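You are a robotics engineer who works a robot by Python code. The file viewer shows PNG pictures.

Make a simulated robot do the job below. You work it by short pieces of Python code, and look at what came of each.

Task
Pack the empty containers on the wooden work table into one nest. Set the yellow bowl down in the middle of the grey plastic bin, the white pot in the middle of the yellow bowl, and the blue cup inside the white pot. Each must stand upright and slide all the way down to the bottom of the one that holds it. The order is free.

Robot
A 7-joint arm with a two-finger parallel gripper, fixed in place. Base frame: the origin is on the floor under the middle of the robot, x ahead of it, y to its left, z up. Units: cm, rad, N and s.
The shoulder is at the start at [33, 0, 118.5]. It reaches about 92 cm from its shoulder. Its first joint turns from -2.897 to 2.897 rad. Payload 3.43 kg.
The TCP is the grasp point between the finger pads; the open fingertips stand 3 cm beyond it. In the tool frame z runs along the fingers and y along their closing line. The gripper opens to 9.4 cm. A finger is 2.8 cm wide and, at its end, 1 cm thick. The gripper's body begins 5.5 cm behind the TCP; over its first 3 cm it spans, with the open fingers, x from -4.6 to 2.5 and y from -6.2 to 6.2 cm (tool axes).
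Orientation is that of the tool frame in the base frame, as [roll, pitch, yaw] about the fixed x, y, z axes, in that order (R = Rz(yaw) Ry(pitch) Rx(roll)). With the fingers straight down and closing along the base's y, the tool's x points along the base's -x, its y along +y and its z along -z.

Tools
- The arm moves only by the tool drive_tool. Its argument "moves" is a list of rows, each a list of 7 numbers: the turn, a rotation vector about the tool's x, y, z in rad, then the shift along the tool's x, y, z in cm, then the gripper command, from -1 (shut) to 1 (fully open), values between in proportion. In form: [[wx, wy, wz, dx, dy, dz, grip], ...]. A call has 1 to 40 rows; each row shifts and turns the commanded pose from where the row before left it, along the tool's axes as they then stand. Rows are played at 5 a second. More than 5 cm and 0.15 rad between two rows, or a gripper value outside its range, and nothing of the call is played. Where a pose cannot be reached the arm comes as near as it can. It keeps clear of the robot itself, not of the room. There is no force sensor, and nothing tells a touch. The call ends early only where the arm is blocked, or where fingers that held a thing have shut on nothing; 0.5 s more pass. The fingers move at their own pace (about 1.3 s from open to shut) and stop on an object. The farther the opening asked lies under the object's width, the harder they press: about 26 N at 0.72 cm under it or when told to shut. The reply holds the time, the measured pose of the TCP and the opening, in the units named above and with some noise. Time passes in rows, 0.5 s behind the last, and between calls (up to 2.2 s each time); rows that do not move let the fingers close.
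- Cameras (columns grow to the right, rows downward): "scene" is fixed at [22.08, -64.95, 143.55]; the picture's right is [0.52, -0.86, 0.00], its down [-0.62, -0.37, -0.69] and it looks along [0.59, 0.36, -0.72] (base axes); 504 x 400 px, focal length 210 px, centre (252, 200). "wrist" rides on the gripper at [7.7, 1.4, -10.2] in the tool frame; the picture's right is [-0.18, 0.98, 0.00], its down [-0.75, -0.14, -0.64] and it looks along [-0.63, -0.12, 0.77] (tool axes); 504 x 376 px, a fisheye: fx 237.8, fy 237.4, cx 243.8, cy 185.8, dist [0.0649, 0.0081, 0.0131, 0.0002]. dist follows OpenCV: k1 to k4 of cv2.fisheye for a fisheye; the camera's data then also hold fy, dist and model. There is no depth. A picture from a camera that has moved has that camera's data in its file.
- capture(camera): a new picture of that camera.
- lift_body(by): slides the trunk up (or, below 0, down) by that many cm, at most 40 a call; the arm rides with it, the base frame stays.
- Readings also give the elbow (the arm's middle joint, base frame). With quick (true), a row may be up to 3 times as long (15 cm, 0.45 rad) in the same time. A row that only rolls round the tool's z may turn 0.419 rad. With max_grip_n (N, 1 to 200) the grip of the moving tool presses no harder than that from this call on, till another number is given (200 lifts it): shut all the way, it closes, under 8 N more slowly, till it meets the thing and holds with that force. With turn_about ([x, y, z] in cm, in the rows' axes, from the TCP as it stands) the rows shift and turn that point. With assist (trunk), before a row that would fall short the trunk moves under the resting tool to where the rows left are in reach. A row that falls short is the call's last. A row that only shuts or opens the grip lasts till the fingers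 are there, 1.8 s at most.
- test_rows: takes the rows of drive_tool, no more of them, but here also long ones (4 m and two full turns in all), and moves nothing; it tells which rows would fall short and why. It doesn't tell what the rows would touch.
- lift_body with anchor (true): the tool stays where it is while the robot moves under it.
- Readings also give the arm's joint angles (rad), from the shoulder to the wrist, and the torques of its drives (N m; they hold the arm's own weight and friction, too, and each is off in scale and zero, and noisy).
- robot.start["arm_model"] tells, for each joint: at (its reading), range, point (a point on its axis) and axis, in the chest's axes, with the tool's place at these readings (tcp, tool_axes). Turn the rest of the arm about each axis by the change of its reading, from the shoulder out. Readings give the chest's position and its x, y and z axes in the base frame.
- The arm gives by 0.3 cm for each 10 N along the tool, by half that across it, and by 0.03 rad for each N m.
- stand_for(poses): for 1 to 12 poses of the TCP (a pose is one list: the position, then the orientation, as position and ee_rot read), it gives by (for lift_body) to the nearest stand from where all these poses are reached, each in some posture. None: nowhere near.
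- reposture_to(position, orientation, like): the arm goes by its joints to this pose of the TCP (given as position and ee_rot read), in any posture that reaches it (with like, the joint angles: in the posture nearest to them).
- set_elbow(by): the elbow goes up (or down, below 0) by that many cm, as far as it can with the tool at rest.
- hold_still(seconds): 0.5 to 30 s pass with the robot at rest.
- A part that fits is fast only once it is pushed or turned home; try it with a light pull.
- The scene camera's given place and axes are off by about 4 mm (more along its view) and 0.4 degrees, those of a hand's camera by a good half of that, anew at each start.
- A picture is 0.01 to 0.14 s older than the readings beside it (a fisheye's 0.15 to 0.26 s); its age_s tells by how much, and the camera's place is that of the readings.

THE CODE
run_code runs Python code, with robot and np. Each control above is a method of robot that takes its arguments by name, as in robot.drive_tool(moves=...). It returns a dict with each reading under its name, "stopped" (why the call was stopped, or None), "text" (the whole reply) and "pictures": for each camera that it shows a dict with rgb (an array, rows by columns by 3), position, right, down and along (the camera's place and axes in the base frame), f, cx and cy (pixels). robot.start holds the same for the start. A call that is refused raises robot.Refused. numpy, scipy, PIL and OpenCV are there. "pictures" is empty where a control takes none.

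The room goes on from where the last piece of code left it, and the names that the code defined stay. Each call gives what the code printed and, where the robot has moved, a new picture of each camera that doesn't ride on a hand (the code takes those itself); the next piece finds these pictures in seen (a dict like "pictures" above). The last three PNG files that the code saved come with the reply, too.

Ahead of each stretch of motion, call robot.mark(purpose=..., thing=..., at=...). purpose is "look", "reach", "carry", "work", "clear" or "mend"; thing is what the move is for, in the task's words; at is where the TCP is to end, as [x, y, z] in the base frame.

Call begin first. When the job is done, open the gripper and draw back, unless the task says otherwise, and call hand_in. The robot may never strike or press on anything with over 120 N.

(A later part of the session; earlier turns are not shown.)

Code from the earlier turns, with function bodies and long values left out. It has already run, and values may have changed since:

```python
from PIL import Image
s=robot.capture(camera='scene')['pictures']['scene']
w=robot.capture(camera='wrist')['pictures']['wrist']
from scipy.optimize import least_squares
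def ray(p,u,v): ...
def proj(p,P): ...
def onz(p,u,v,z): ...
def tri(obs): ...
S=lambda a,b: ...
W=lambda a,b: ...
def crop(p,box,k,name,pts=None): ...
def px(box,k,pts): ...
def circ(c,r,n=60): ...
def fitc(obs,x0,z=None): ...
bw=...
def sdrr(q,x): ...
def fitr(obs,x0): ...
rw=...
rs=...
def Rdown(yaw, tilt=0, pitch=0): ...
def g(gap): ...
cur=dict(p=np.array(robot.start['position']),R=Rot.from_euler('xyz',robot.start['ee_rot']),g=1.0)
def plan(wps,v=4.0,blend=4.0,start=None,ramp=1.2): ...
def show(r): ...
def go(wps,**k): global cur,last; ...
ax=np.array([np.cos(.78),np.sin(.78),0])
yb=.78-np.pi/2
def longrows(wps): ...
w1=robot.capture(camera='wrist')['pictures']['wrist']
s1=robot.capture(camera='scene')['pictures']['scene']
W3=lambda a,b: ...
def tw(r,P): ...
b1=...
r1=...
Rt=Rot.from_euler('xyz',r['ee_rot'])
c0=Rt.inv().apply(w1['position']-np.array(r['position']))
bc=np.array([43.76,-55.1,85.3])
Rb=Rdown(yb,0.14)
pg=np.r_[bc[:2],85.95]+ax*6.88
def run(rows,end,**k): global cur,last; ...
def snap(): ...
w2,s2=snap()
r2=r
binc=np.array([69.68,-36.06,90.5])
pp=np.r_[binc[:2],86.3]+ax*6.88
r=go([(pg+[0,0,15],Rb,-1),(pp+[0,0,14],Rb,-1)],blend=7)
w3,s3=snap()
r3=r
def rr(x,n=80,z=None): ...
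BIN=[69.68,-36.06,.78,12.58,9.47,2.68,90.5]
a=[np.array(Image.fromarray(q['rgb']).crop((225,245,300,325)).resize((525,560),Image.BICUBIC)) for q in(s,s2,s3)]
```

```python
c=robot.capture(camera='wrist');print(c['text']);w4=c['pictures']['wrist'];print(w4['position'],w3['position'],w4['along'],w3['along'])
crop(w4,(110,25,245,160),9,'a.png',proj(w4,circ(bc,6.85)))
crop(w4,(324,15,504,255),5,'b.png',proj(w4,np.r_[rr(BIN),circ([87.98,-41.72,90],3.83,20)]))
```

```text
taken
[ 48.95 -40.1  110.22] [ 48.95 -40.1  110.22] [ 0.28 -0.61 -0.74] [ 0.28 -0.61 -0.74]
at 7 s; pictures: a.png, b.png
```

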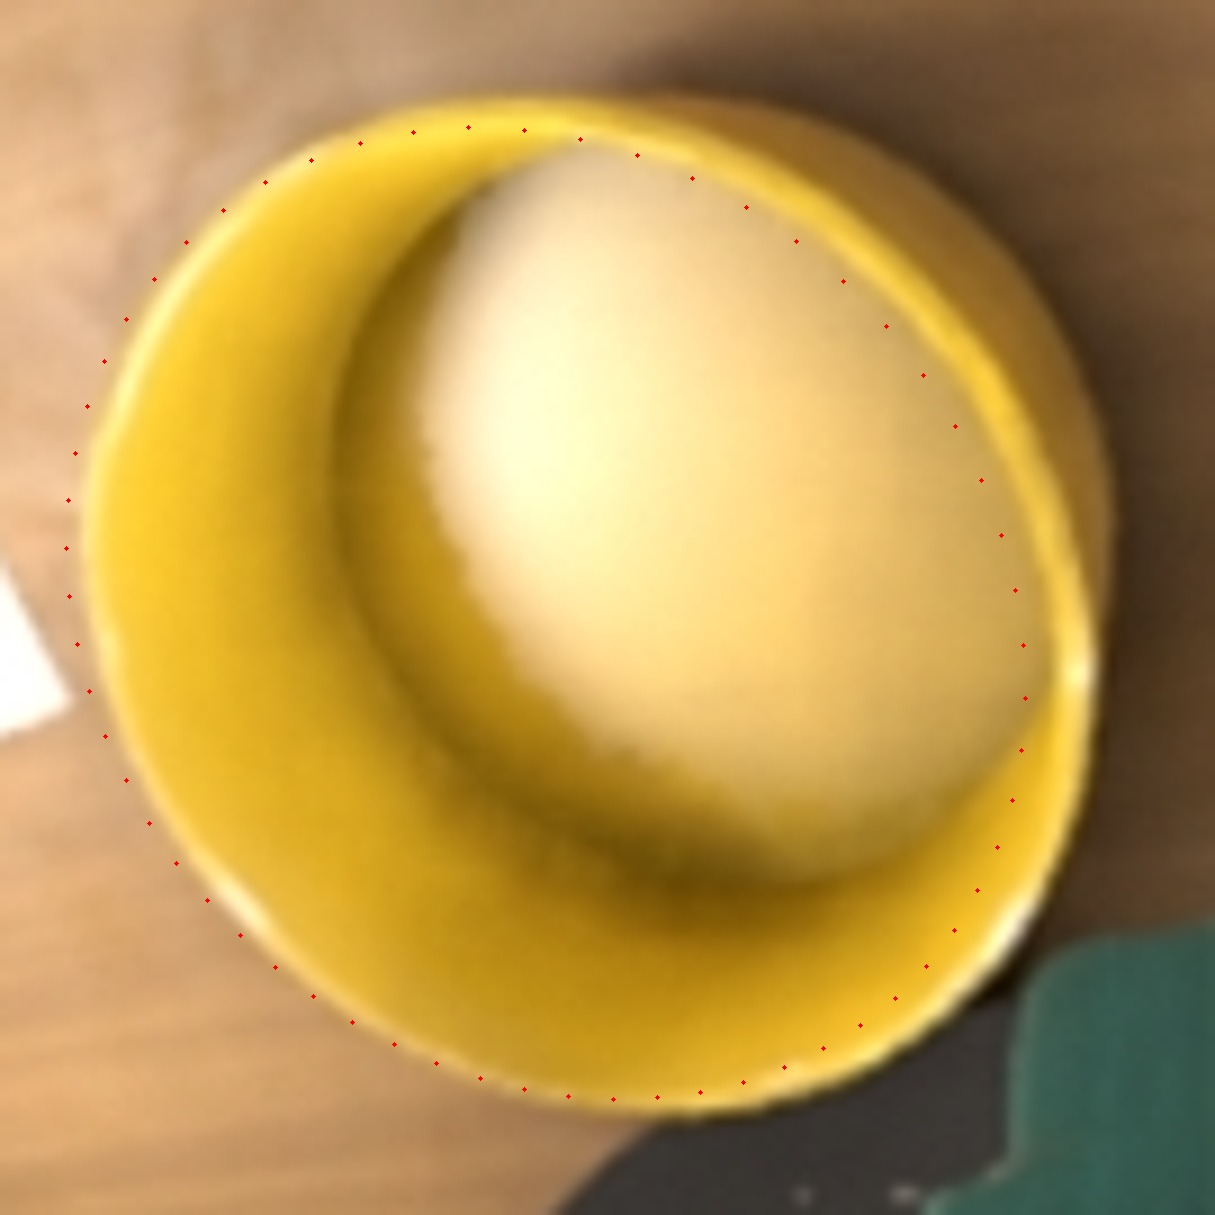

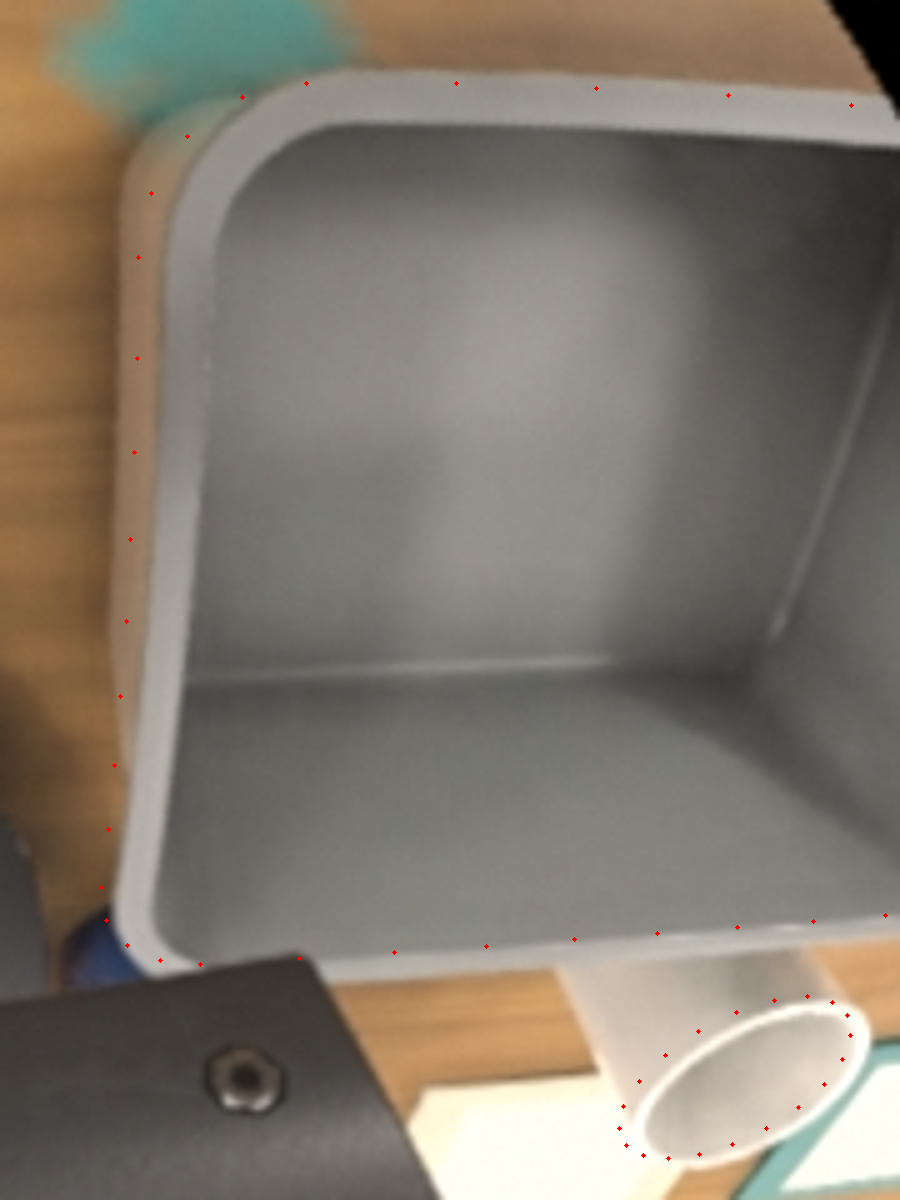

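```python
def toolpt(u,v,x=1.4):
    d=Rt.inv().apply(ray(w1,u,v));return c0+d*(x-c0[0])/d[0]
for nm,L,R_ in[('9.38',px((85,105),4,[(188,272)])[0],px((85,105),4,[(1098,130)])[0]),('4.03',px((140,100),6,[(215,388)])[0],px((140,100),6,[(1010,265)])[0]),('grip',px((170,100),9,[(315,538)])[0],px((170,100),9,[(950,435)])[0]),('shut',W3(638,473),W3(801,449))]:
    a,b=toolpt(*L),toolpt(*R_);print(nm,a,b,b[1]-a[1])
def ymask(p):
    im=p['rgb'][255:320,230:295].astype(float);m=np.clip(((im[...,1]-im[...,2])/(im[...,1]+1)-.45)/.1,0,1)
    from scipy.ndimage import binary_fill_holes,binary_erosion,binary_closing
    m=np.maximum(m,binary_erosion(binary_fill_holes(binary_closing(m>.5,iterations=2))))
    yy,xx=np.mgrid[255:320,230:295];return (xx*m).sum()/m.sum(),(yy*m).sum()/m.sum()
print([onz(s,*ymask(q),84) for q in(s,s1,s3)])
b2=px((40,45),6,[(325,178),(200,260),(122,400),(112,560),(175,790),(400,1025),(490,158),(700,190),(880,278),(1030,385),(1130,510),(1200,610)])
f2=px((40,45),6,[(500,205),(440,280),(410,420),(430,560),(530,720),(700,835),(900,885)])
o2=px((40,45),6,[(600,100),(750,68),(900,97),(1050,190),(1180,335),(1248,460)])
for z in(85,85.3,85.6):print(z,fitc([(w2,b2)],[43,-55,7,85],z),fitc([(w1,b1)],[43,-55,7,85],z),fitc([(w,bw)],[43,-55,7,85],z))
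for z in(80,80.3,80.6):print(z,fitc([(w2,f2)],[43,-55,7,85],z))
for z in(79.6,79.9,80.2):print(z,fitc([(w2,o2)],[43,-55,7,85],z))
print(tri([(s,238,352),(w,*W(123,42)),(w1,*W3(227,157)),(w2,*W3(67,213))]))
print(tri([(w,*W(12,91)),(w1,*W3(159,439)),(w2,*W3(59,533))]))
# inner edge of the bin's rim
rin=px((150,110),8,[(300,258),(600,425),(860,567),(920,630),(880,700),(760,818),(660,920),(480,912),(250,812)])
print([round(sdrr(onz(w,*q,90.55),np.array(BIN)),2) for q in rin])
```

```text
9.38 [ 1.4  -6.3   0.13] [1.4  6.19 0.01] 12.483965676242349
4.03 [ 1.4  -3.5   0.13] [1.4  3.48 0.03] 6.978654895396782
grip [ 1.4  -1.84  0.09] [1.4  1.82 0.09] 3.665731841682528
shut [ 1.4  -1.43  0.17] [1.4  1.39 0.08] 2.8251093678520047
[array([ 43.19, -55.31,  84.  ]), array([ 43.21, -55.27,  84.  ]), array([ 43.27, -55.12,  84.  ])]
85 (array([ 43.73, -55.73,   7.29]), np.float64(0.07429269319079156)) (array([ 43.76, -55.24,   6.93]), np.float64(0.03415724308539196)) (array([ 43.79, -55.54,   6.9 ]), np.float64(0.051127737084781216))
85.3 (array([ 43.77, -55.37,   7.09]), np.float64(0.07223662234602495)) (array([ 43.79, -55.04,   6.83]), np.float64(0.03364256840304011)) (array([ 43.75, -55.3 ,   6.86]), np.float64(0.05078643042867502))
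85.6 (array([ 43.81, -55.02,   6.89]), np.float64(0.07018055150126279)) (array([ 43.82, -54.85,   6.72]), np.float64(0.033127893720688834)) (array([ 43.72, -55.07,   6.81]), np.float64(0.050445123772568115))
80 (array([ 43.66, -55.45,   6.06]), np.float64(0.04864661566947172))
80.3 (array([ 43.69, -55.21,   5.94]), np.float64(0.04772527825149114))
80.6 (array([ 43.72, -54.97,   5.83]), np.float64(0.0468039408335094))
79.6 (array([ 43.6 , -55.64,   6.66]), np.float64(0.06247385723858729))
79.9 (array([ 43.63, -55.41,   6.54]), np.float64(0.06131978352112579))
80.2 (array([ 43.66, -55.17,   6.41]), np.float64(0.060165709803662815))
(array([ 27.66, -57.54,  79.87]), [array([-0. , -0.2]), array([-0. , -0.1]), array([-0.7,  0.5]), array([ 0.9, -0.6])])
(array([ 25.95, -75.19,  80.23]), [array([ 0.5, -0.4]), array([-0.3,  0.7]), array([0.1, 0.2])])
[np.float64(-0.51), np.float64(-0.6), np.float64(-0.57), np.float64(-0.61), np.float64(-0.39), np.float64(-0.44), np.float64(-0.38), np.float64(-0.38), np.float64(-0.27)]
at 7 s; pictures: none, as the robot has not moved
```

```python
bc=np.array([43.87,-54.83,85.6]);a2=.78+.55;ax2=np.array([np.cos(a2),np.sin(a2),0]);Rb=Rdown(a2-np.pi/2,.145);zb=Rb.as_matrix()[:,2]
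pg=np.r_[bc[:2],84.2]+ax2*6.54;pp=np.r_[binc[:2],84.5]+ax2*(6.54-.4)
print(robot.test_rows(moves=longrows([(pg-zb*8,Rb,0),(pg,Rb,0),(pg+[0,0,15],Rb,0),(pp+[0,0,14],Rb,0),(pp,Rb,0)]))['text'])
robot.mark(purpose='mend',thing='yellow bowl',at=pg.tolist())
cur['g']=g(3.5)
rows,end=plan([(pg-zb*8,Rb,g(3.5)),(pg,Rb,g(3.5))],v=3,ramp=.9,blend=3)
r=run(rows+[[0,0,0,0,0,0,-1]],end)
w5,s5=snap();r5=r;crop(w5,(0,0,504,376),3,'w.png',proj(w5,circ(bc,6.82)))
```

```text
every row is in reach
{'stopped': None, 'time_s': 10.7, 'position': [45.41, -48.33, 84.15], 'ee_rot': [-3.003, 0.002, 2.901], 'finger_gap': 0.87, 'joint angles': [0.435, 1.37, 1.73, 1.613, -1.323, -1.29, -1.847], 'joint torques': [0.5, 16.77, -9.0, 1.23, -0.86, 0.33, 0.06], 'elbow': [64.27, -18.33, 110.54]}
err [-0.02  0.15 -0.05] [-0.006, -0.002, 0.0]
at 11 s; pictures: scene, w.png
```

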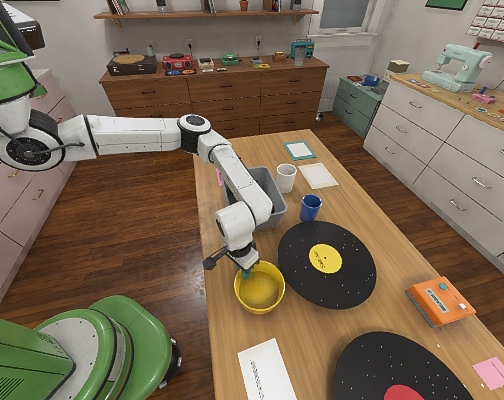

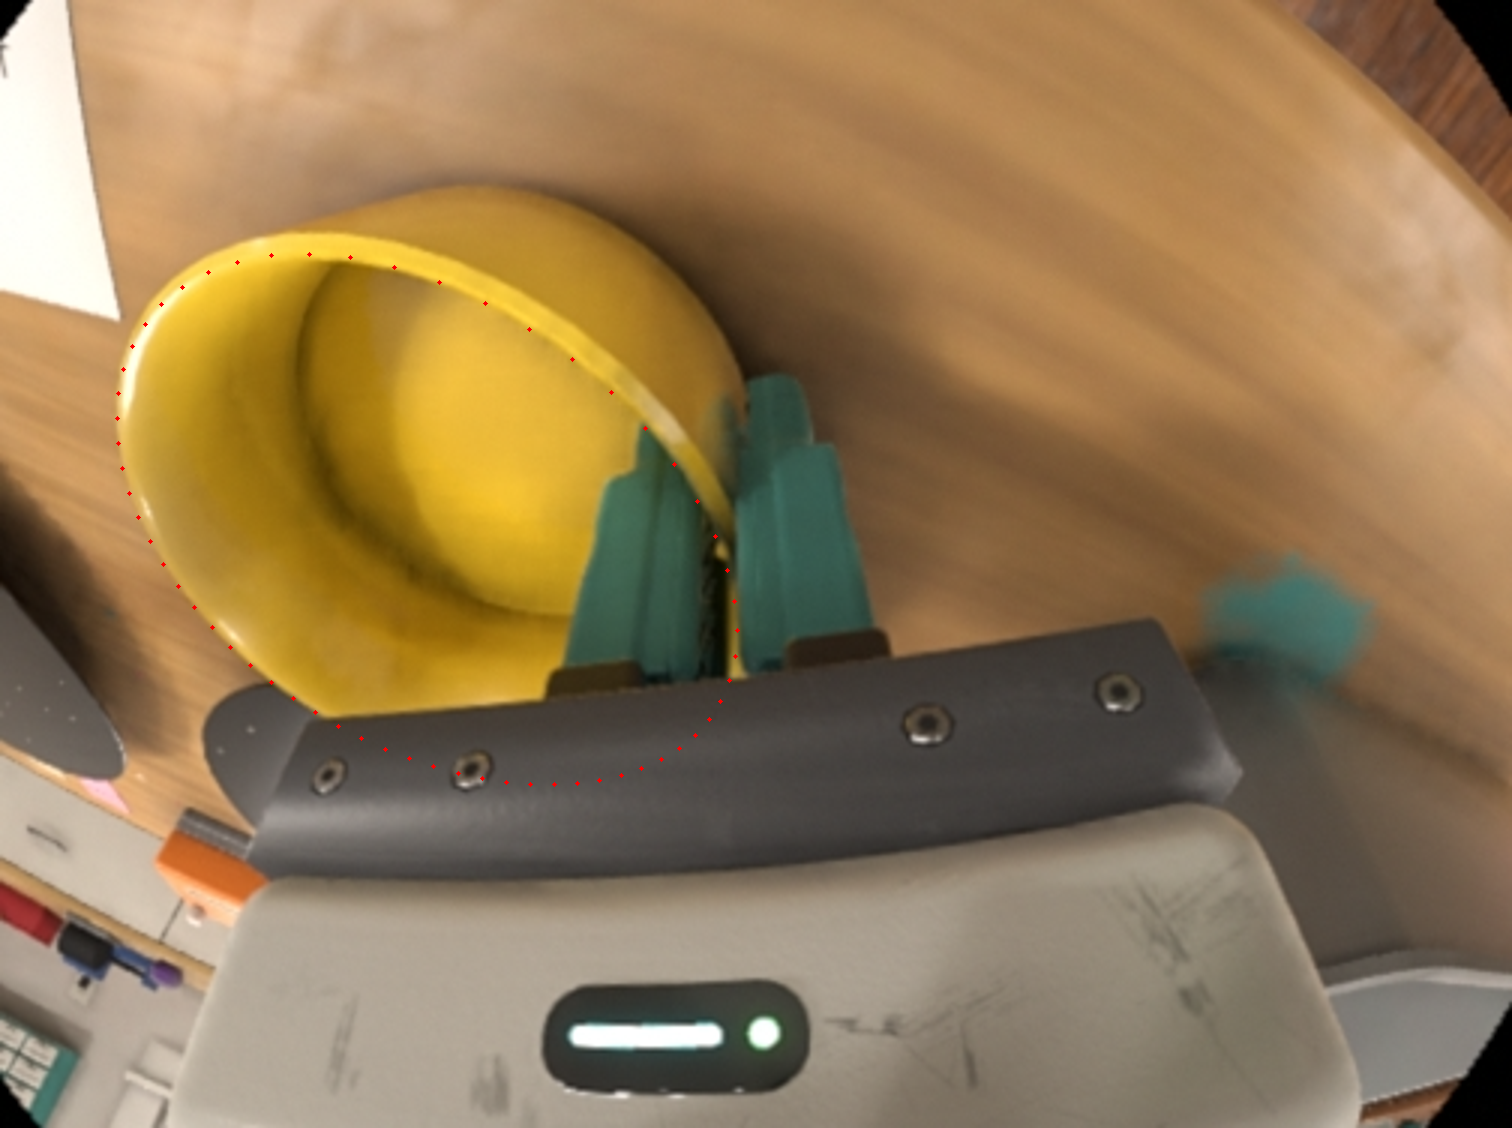

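```python
robot.mark(purpose='carry',thing='yellow bowl',at=pp.tolist())
r=go([(pg+[0,0,3],Rb,-1)],v=1.0,ramp=.4)
w6,s6=snap();r6=r;crop(w6,(0,0,504,376),3,'w.png',proj(w6,circ(bc+[0,0,3],6.82)))
a=[np.array(Image.fromarray(q['rgb']).crop((215,235,300,325)).resize((680,720),Image.BICUBIC)) for q in(s5,s6)]
Image.fromarray(np.hstack(a)).save('a.png')
```

```text
{'stopped': None, 'time_s': 12.0, 'position': [45.55, -48.33, 87.14], 'ee_rot': [-2.998, 0.001, 2.901], 'finger_gap': 0.85, 'joint angles': [0.426, 1.403, 1.686, 1.646, -1.353, -1.332, -1.855], 'joint torques': [1.04, 18.96, -10.83, 1.69, -1.2, 0.32, -0.04], 'elbow': [64.65, -18.24, 111.63]}
err [ 0.12  0.15 -0.06] [-0.001, -0.001, -0.0]
at 12 s; pictures: scene, w.png, a.png
```

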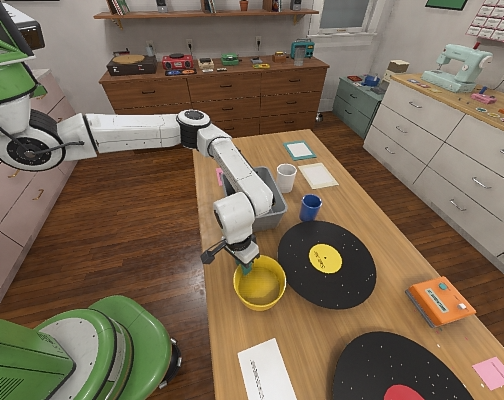

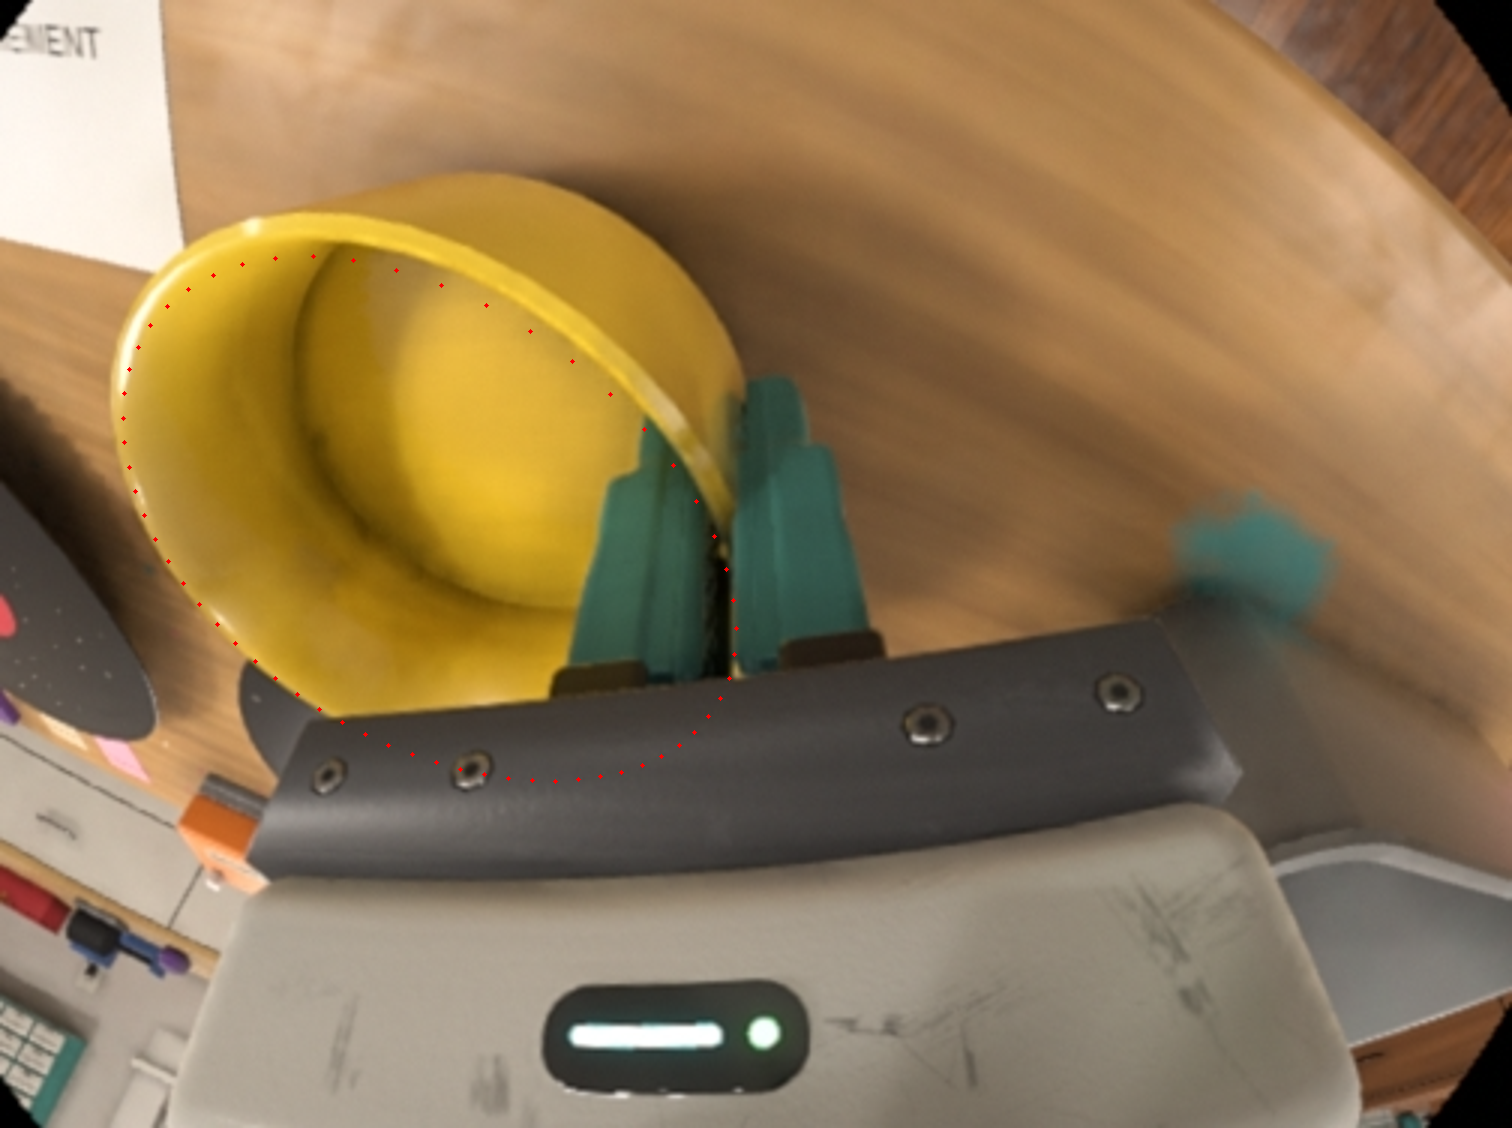

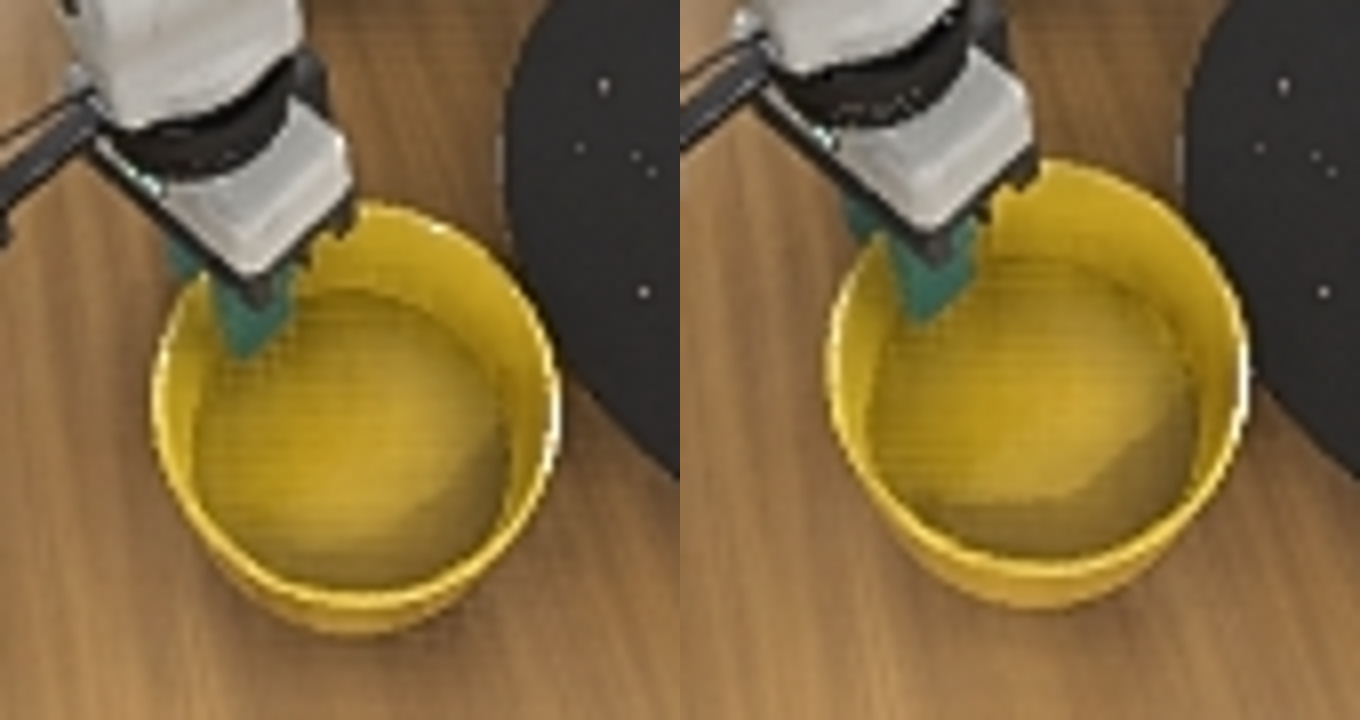

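```python
def fitpose(obs,x0):
    # obs: (pic, pts, radius, depth under rim); x: rim centre, tilt x, tilt y
    def f(x):
        n=np.array([x[3],x[4],1]);n/=np.linalg.norm(n);out=[]
        for p,pts,rad,dep in obs:
            c=x[:3]-n*dep;e1=np.cross([0,1,0],n);e1/=np.linalg.norm(e1);e2=np.cross(n,e1)
            t=np.linspace(0,2*np.pi,721);U=proj(p,c+rad*(np.outer(np.cos(t),e1)+np.outer(np.sin(t),e2)))
            for q in pts:
                i=np.argmin(np.linalg.norm(U[:-1]-q,axis=1));d=U[i+1]-U[i];d/=np.linalg.norm(d);e=np.array(q)-U[i];out.append(d[0]*e[1]-d[1]*e[0])
        return out
    o=least_squares(f,x0,diff_step=None);return o.x,np.std(o.fun)
L3=lambda pts:[W3(*q) for q in pts]
rim5=L3([(130,375),(165,297),(240,254),(330,247),(440,272),(560,330),(660,420),(720,510),(145,510),(235,640),(310,705)])
fl5=L3([(335,268),(305,330),(305,420),(345,510),(420,575),(500,608),(565,616)])
rim6=L3([(122,370),(165,280),(252,227),(340,227),(450,256),(560,318),(655,405),(718,505),(140,510),(235,640),(310,700)])
fl6=L3([(335,248),(302,310),(300,400),(335,495),(420,568),(500,600),(565,608)])
print(fitpose([(w2,b2,6.82,0),(w2,f2,5.8,5)],[43.8,-55,85.6,0,0]))
print(fitpose([(w5,rim5,6.82,0),(w5,fl5,5.8,5)],[43.8,-55,85.6,0,0]),r5['position'])
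print(fitpose([(w6,rim6,6.82,0),(w6,fl6,5.8,5)],[43.8,-55,88.6,0,0]),r6['position'])
w7,s7=snap();crop(w7,(0,0,504,376),3,'w.png',rim6+fl6)
```

```text
(array([ 43.73, -54.98,  85.56,   0.  ,   0.01]), np.float64(0.7096056068895451))
(array([ 43.87, -54.6 ,  85.55,  -0.  ,  -0.  ]), np.float64(0.6915526960797946)) [45.41, -48.33, 84.15]
(array([ 43.5 , -54.55,  88.6 ,  -0.01,   0.01]), np.float64(0.7153987319261099)) [45.55, -48.33, 87.14]
at 12 s; pictures: w.png
```

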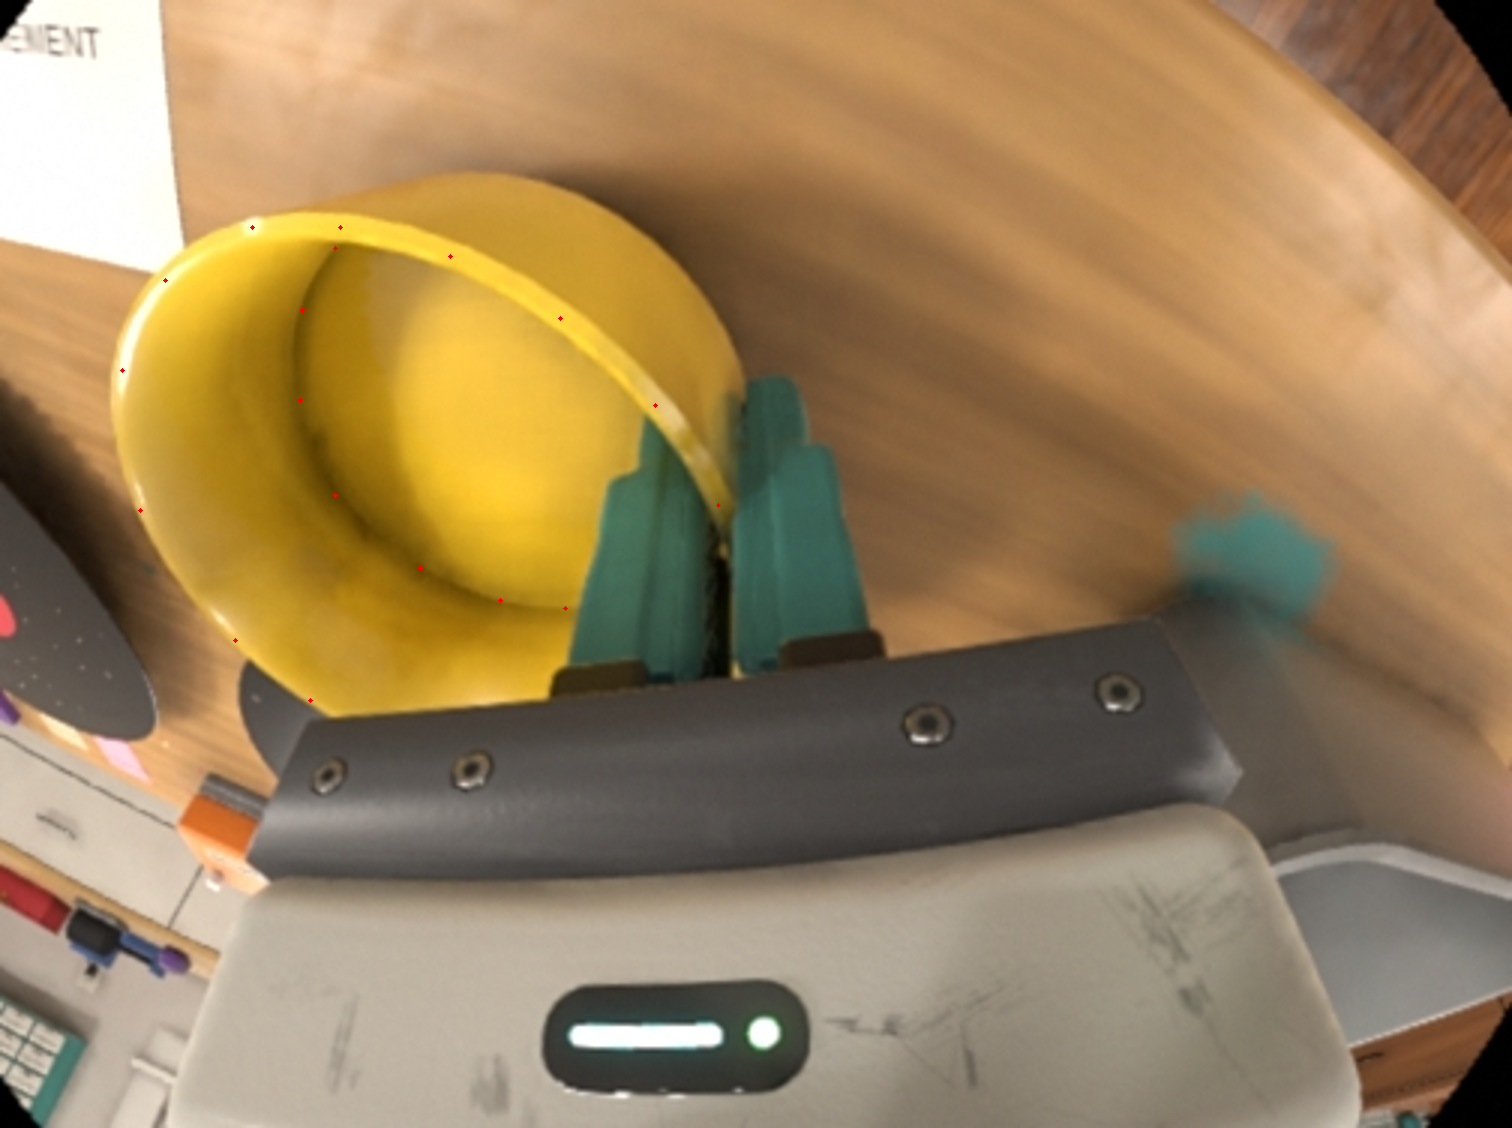

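```python
off=np.array([-2.05,-6.22,0])
pp=np.r_[binc[:2],84.5]-off-ax2*.4
robot.mark(purpose='carry',thing='yellow bowl',at=pp.tolist())
r=go([(np.r_[pg[:2],97.7],Rb,-1),(np.r_[pp[:2],97.0],Rb,-1)],v=2.8,ramp=.6,blend=6)
w8,s8=snap();r8=r;crop(w8,(0,0,504,376),3,'w.png',np.r_[rim6+fl6,proj(w8,rr(BIN))]);crop(s8,(190,110,350,270),6,'s.png')
```

```text
{'stopped': None, 'time_s': 16.8, 'position': [71.47, -30.12, 97.08], 'ee_rot': [-2.998, 0.003, 2.901], 'finger_gap': 0.84, 'joint angles': [-0.255, 1.525, 1.562, 1.676, -1.58, -1.45, -1.176], 'joint torques': [0.76, 18.53, -10.94, 0.23, -1.36, 0.36, -0.05], 'elbow': [69.43, 5.71, 116.69]}
err [-0.16  0.11  0.08] [-0.001, -0.003, 0.0]
at 17 s; pictures: scene, w.png, s.png
```

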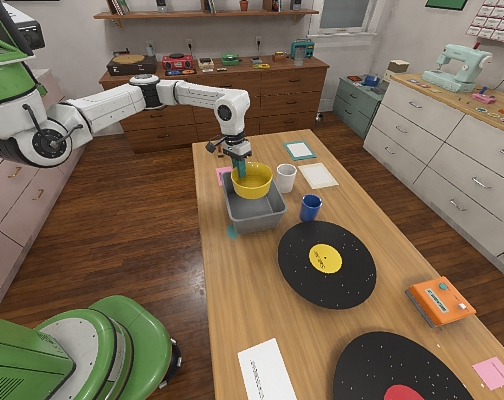

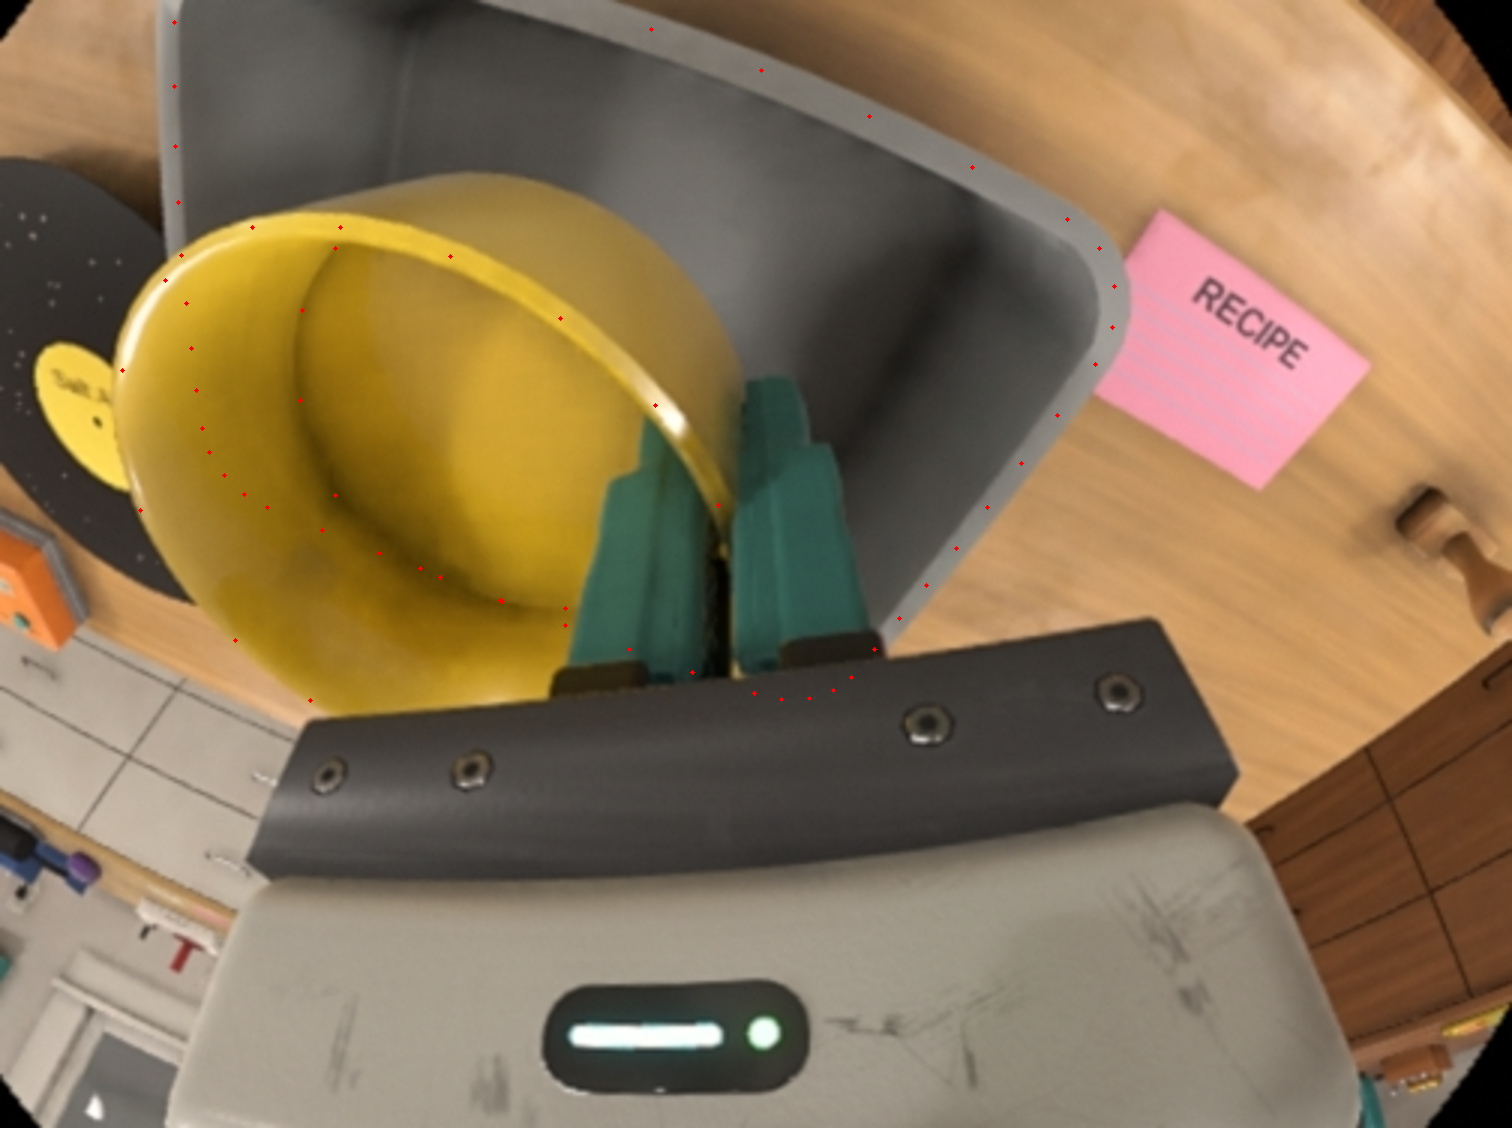

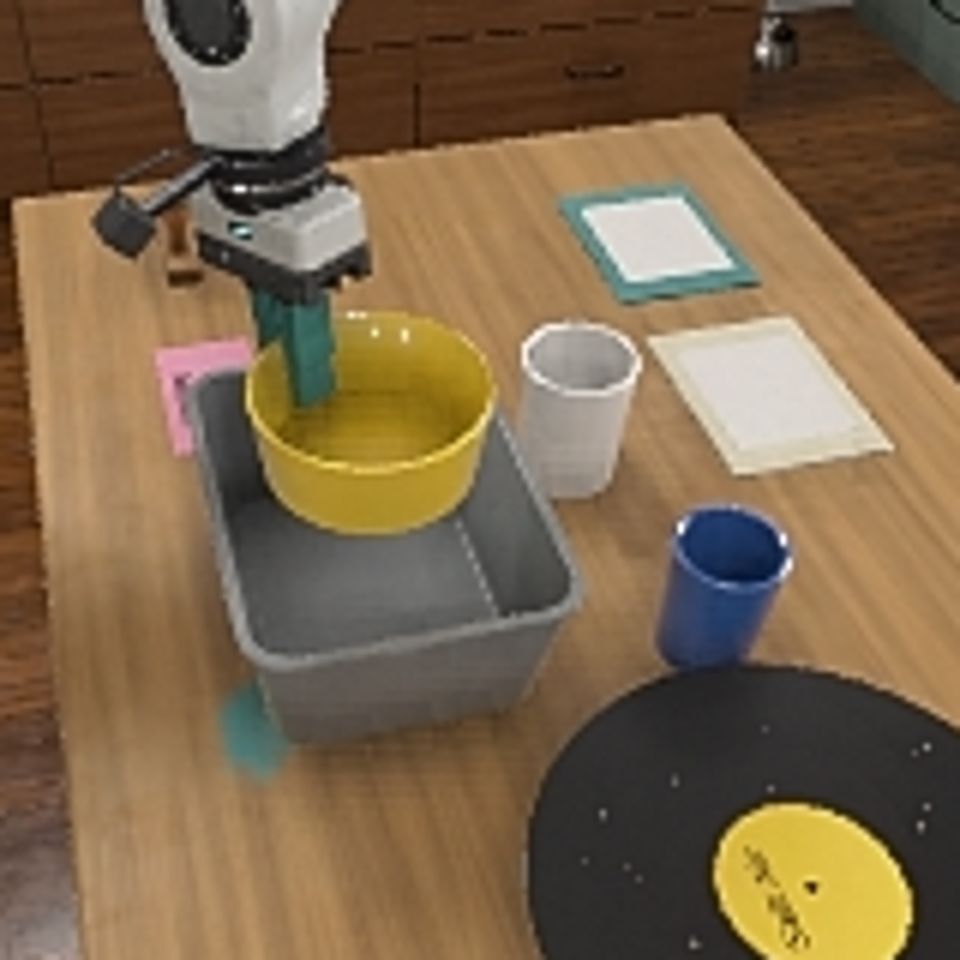

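```python
rin8=L3([(180,50),(183,200),(520,12),(700,75),(900,157),(1040,228),(1090,275),(1095,330),(1040,410),(960,520),(890,612)])
rmid8=L3([(170,50),(173,200),(650,36),(760,77),(870,123),(970,172),(1065,222),(1112,285),(1093,365),(1020,460),(955,545),(897,618)])
B,sd=fitr([(w,rw),(s,rs),(w1,r1),(w8,rmid8)],BIN);print(B,sd)
print([round(sdrr(onz(w8,*q,B[6]),B),2) for q in rin8])
print(tri([(w,*W(634,372)),(w8,*W3(1371,366)),(s,*S(156,229))]),tri([(w,*W(568,329)),(w8,*W3(1161,208)),(s,*S(175,335))]),tri([(w,*W(600,404)),(w8,*W3(1260,490)),(s,*S(247,218))]))
for P in[(2.5,4.65,-5.6),(2.5,4.7,-7),(-2.5,4.65,-5.6),(-2.5,4.7,-7),(-4.6,3,-7),(-4.6,4.7,-7),(2.5,5,-8),(-2.5,5,-8),(7.7,1.4,-8.5)]:
    Q=pp+Rb.apply(P);print(P,Q,round(-sdrr(Q,B)-.42,2))
```

```text
[ 69.64 -36.09   0.78  12.57   9.43   2.62  90.54] 0.10473146471015714
[np.float64(-0.32), np.float64(-0.3), np.float64(-0.47), np.float64(-0.53), np.float64(-0.47), np.float64(-0.43), np.float64(-0.44), np.float64(-0.38), np.float64(-0.46), np.float64(-0.41), np.float64(-0.36)]
(array([82.3 , -8.35, 81.07]), [array([0.1, 0.6]), array([ 0.9, -1.2]), array([0.2, 0.2])]) (array([ 73.73, -16.79,  80.49]), [array([0.2, 0. ]), array([ 0.5, -1.6]), array([ 0.5, -0.1])]) (array([ 87.84, -13.28,  80.62]), [array([-0.1,  0.3]), array([ 0.7, -1. ]), array([0.2, 0. ])])
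(2.5, 4.65, -5.6) [ 70.5  -24.38  89.37] 1.27
(2.5, 4.7, -7) [ 70.56 -24.13  90.75] 1.14
(-2.5, 4.65, -5.6) [ 75.35 -25.57  89.37] 0.69
(-2.5, 4.7, -7) [ 75.41 -25.33  90.75] 0.48
(-4.6, 3, -7) [ 77.05 -27.46  90.99] 0.81
(-4.6, 4.7, -7) [ 77.45 -25.83  90.75] -0.62
(2.5, 5, -8) [ 70.66 -23.7   91.69] 0.91
(-2.5, 5, -8) [ 75.52 -24.9   91.69] 0.1
(7.7, 1.4, -8.5) [ 64.78 -25.85  92.71] -1.69
at 17 s; pictures: none, as the robot has not moved
```

```python
BIN=B;binc=np.array([B[0],B[1],B[6]]);acr=np.array([-ax[1],ax[0],0])
pp=np.r_[binc[:2],84.35]-off-ax*.4
robot.mark(purpose='carry',thing='yellow bowl',at=pp.tolist())
r=go([(pp,Rb,-1)],v=2.2,ramp=.5)
w9,s9=snap();r9=r;crop(w9,(0,0,504,376),3,'w.png',np.r_[rim6+fl6,proj(w9,rr(BIN))]);crop(s9,(190,110,350,270),6,'s.png')
```

```text
{'stopped': None, 'time_s': 19.1, 'position': [71.28, -30.1, 84.61], 'ee_rot': [-2.997, -0.001, 2.901], 'finger_gap': 0.85, 'joint angles': [-0.25, 1.354, 1.721, 1.607, -1.41, -1.3, -1.134], 'joint torques': [0.27, 16.51, -8.11, 2.49, -0.74, 0.43, -0.05], 'elbow': [68.65, 5.1, 109.89]}
err [-0.12  0.06  0.26] [-0.0, 0.001, -0.0]
at 19 s; pictures: scene, w.png, s.png
```

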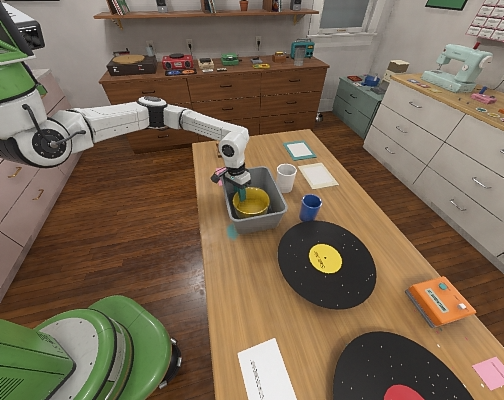

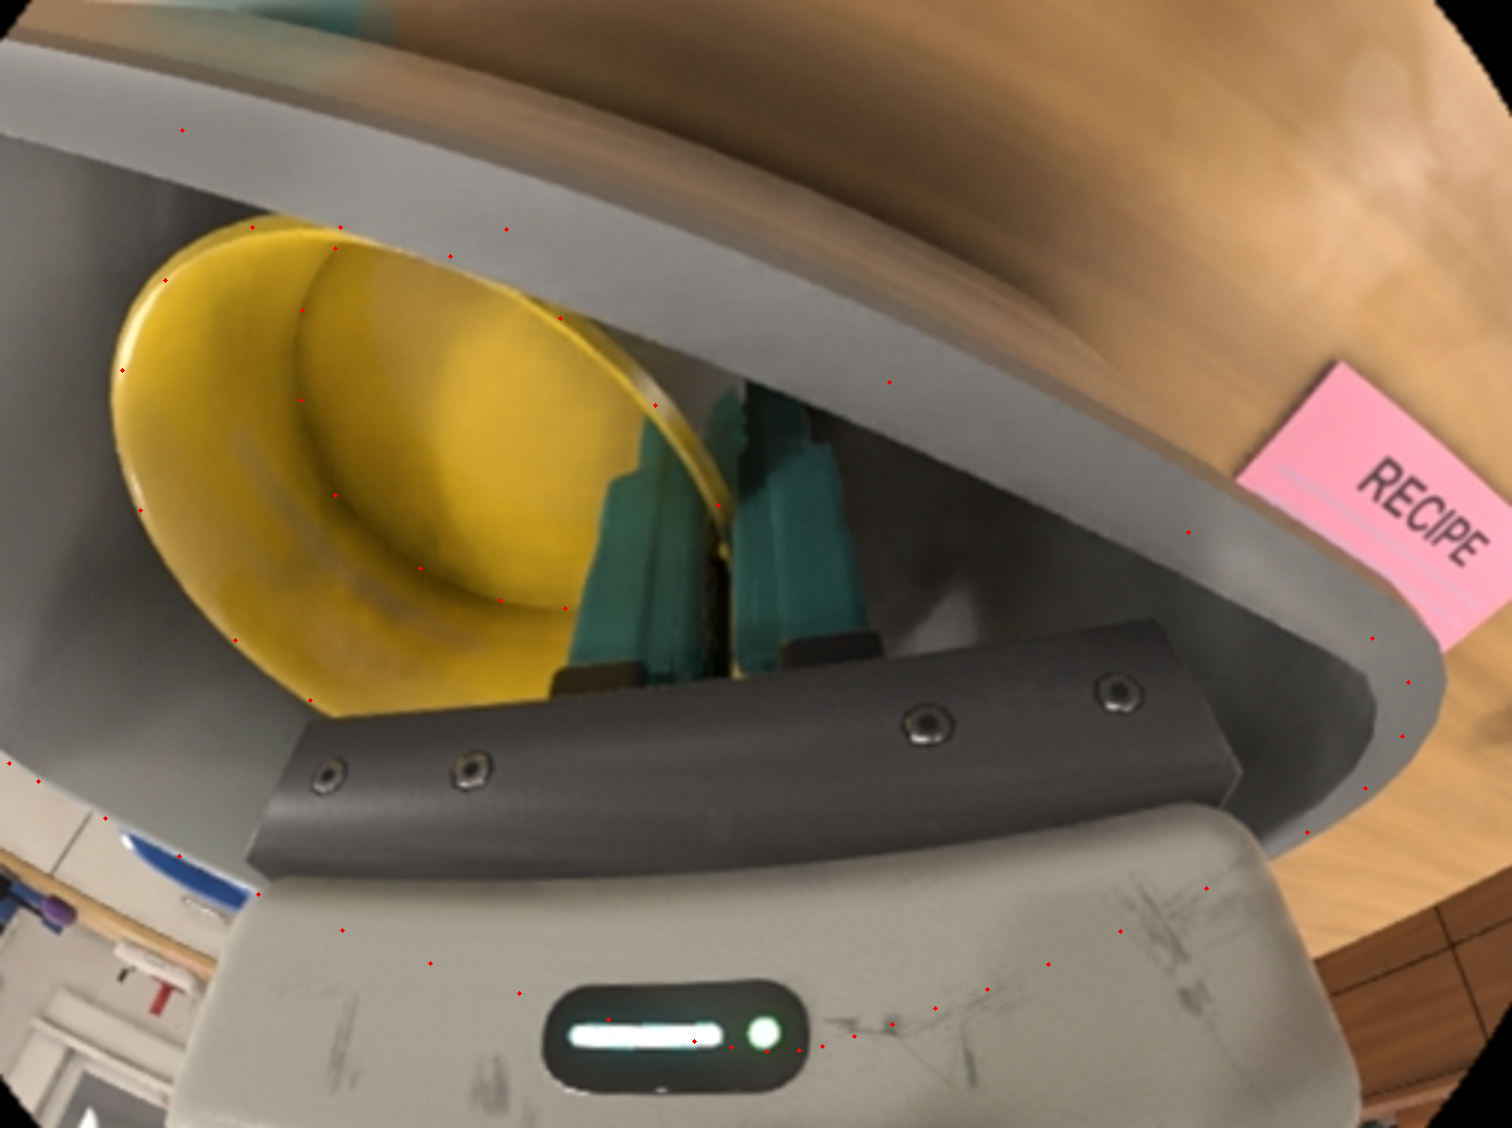

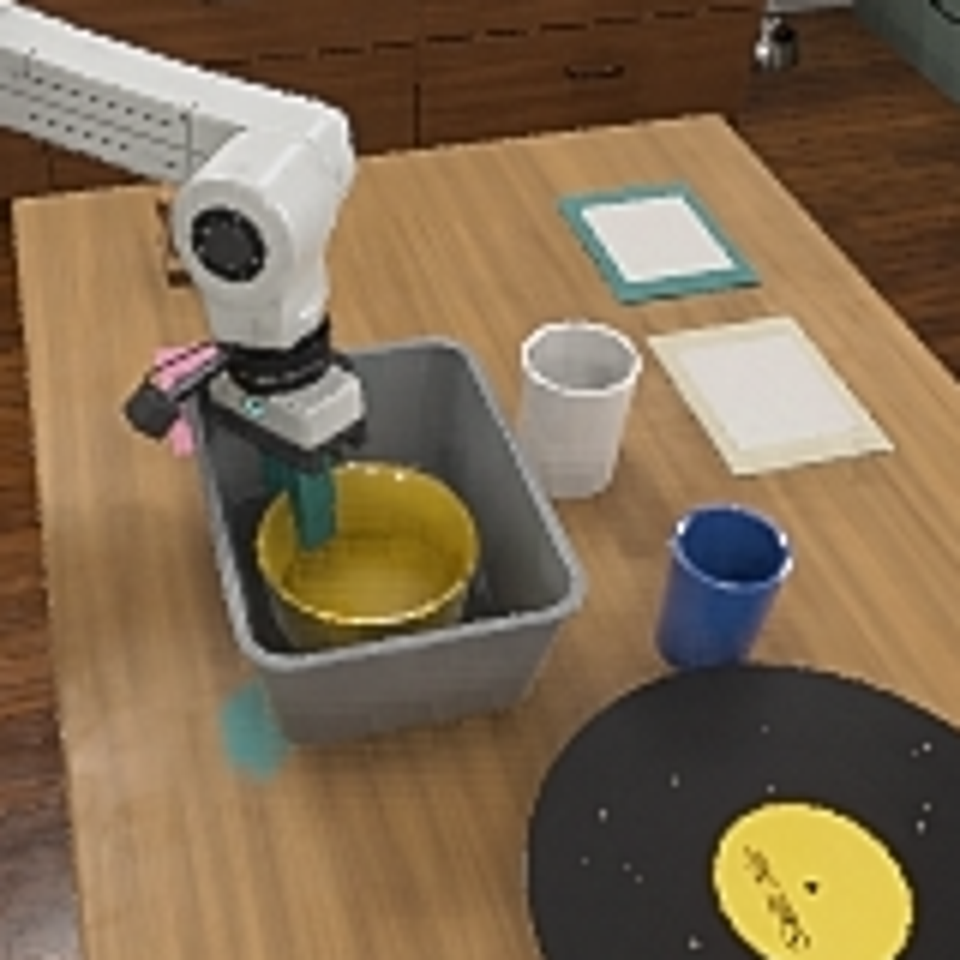

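```python
potc=np.array([87.98,-41.72,90.0]);Rp=Rdown(yb,0,-.1)
up=np.r_[pp[:2],99.0]
print(robot.test_rows(moves=longrows([(up,Rb,0),(potc+[0,0,8],Rp,1),(potc+[0,0,-1],Rp,1),(potc+[0,0,13],Rp,1),(binc+[0,0,12],Rp,1),(binc+[0,0,-1],Rp,1)]))['text'])
robot.mark(purpose='clear',thing='yellow bowl',at=np.r_[pp[:2],96.0].tolist())
cur['g']=g(3.4)
rows,end=plan([(np.r_[pp[:2],96.0],Rb,g(3.4))],v=3.5,ramp=1.2)
r=run([[0,0,0,0,0,0,g(3.4)]]+rows,end)
w10,s10=snap()
if not r['stopped']:
    robot.mark(purpose='reach',thing='white pot',at=(potc+[0,0,-1]).tolist())
    r=go([(potc+[0,0,7],Rp,1)],v=4)
w11,s11=snap();r11=r;crop(w10,(0,0,504,376),3,'a.png');crop(w11,(0,0,504,376),3,'w.png',proj(w11,circ(potc,3.83,24)))
```

```text
every row is in reach
{'stopped': None, 'time_s': 21.3, 'position': [71.22, -29.98, 96.03], 'ee_rot': [-2.997, -0.001, 2.901], 'finger_gap': 3.38, 'joint angles': [-0.26, 1.504, 1.569, 1.682, -1.562, -1.445, -1.176], 'joint torques': [0.88, 17.31, -9.01, 0.25, -1.15, 0.2, -0.03], 'elbow': [69.85, 6.07, 115.8]}
err [-0.18  0.18  0.03] [-0.0, 0.001, -0.0]
{'stopped': None, 'time_s': 23.4, 'position': [87.93, -41.65, 97.05], 'ee_rot': [-3.136, 0.098, 2.352], 'finger_gap': 9.41, 'joint angles': [0.248, 1.548, 1.541, 0.649, -1.529, -1.473, -0.106], 'joint torques': [0.17, 24.92, -6.18, 0.44, -0.91, 0.13, -0.04], 'elbow': [67.93, -13.03, 117.75]}
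err [-0.05  0.07  0.05] [0.005, 0.002, -0.001]
at 23 s; pictures: scene, a.png, w.png
```

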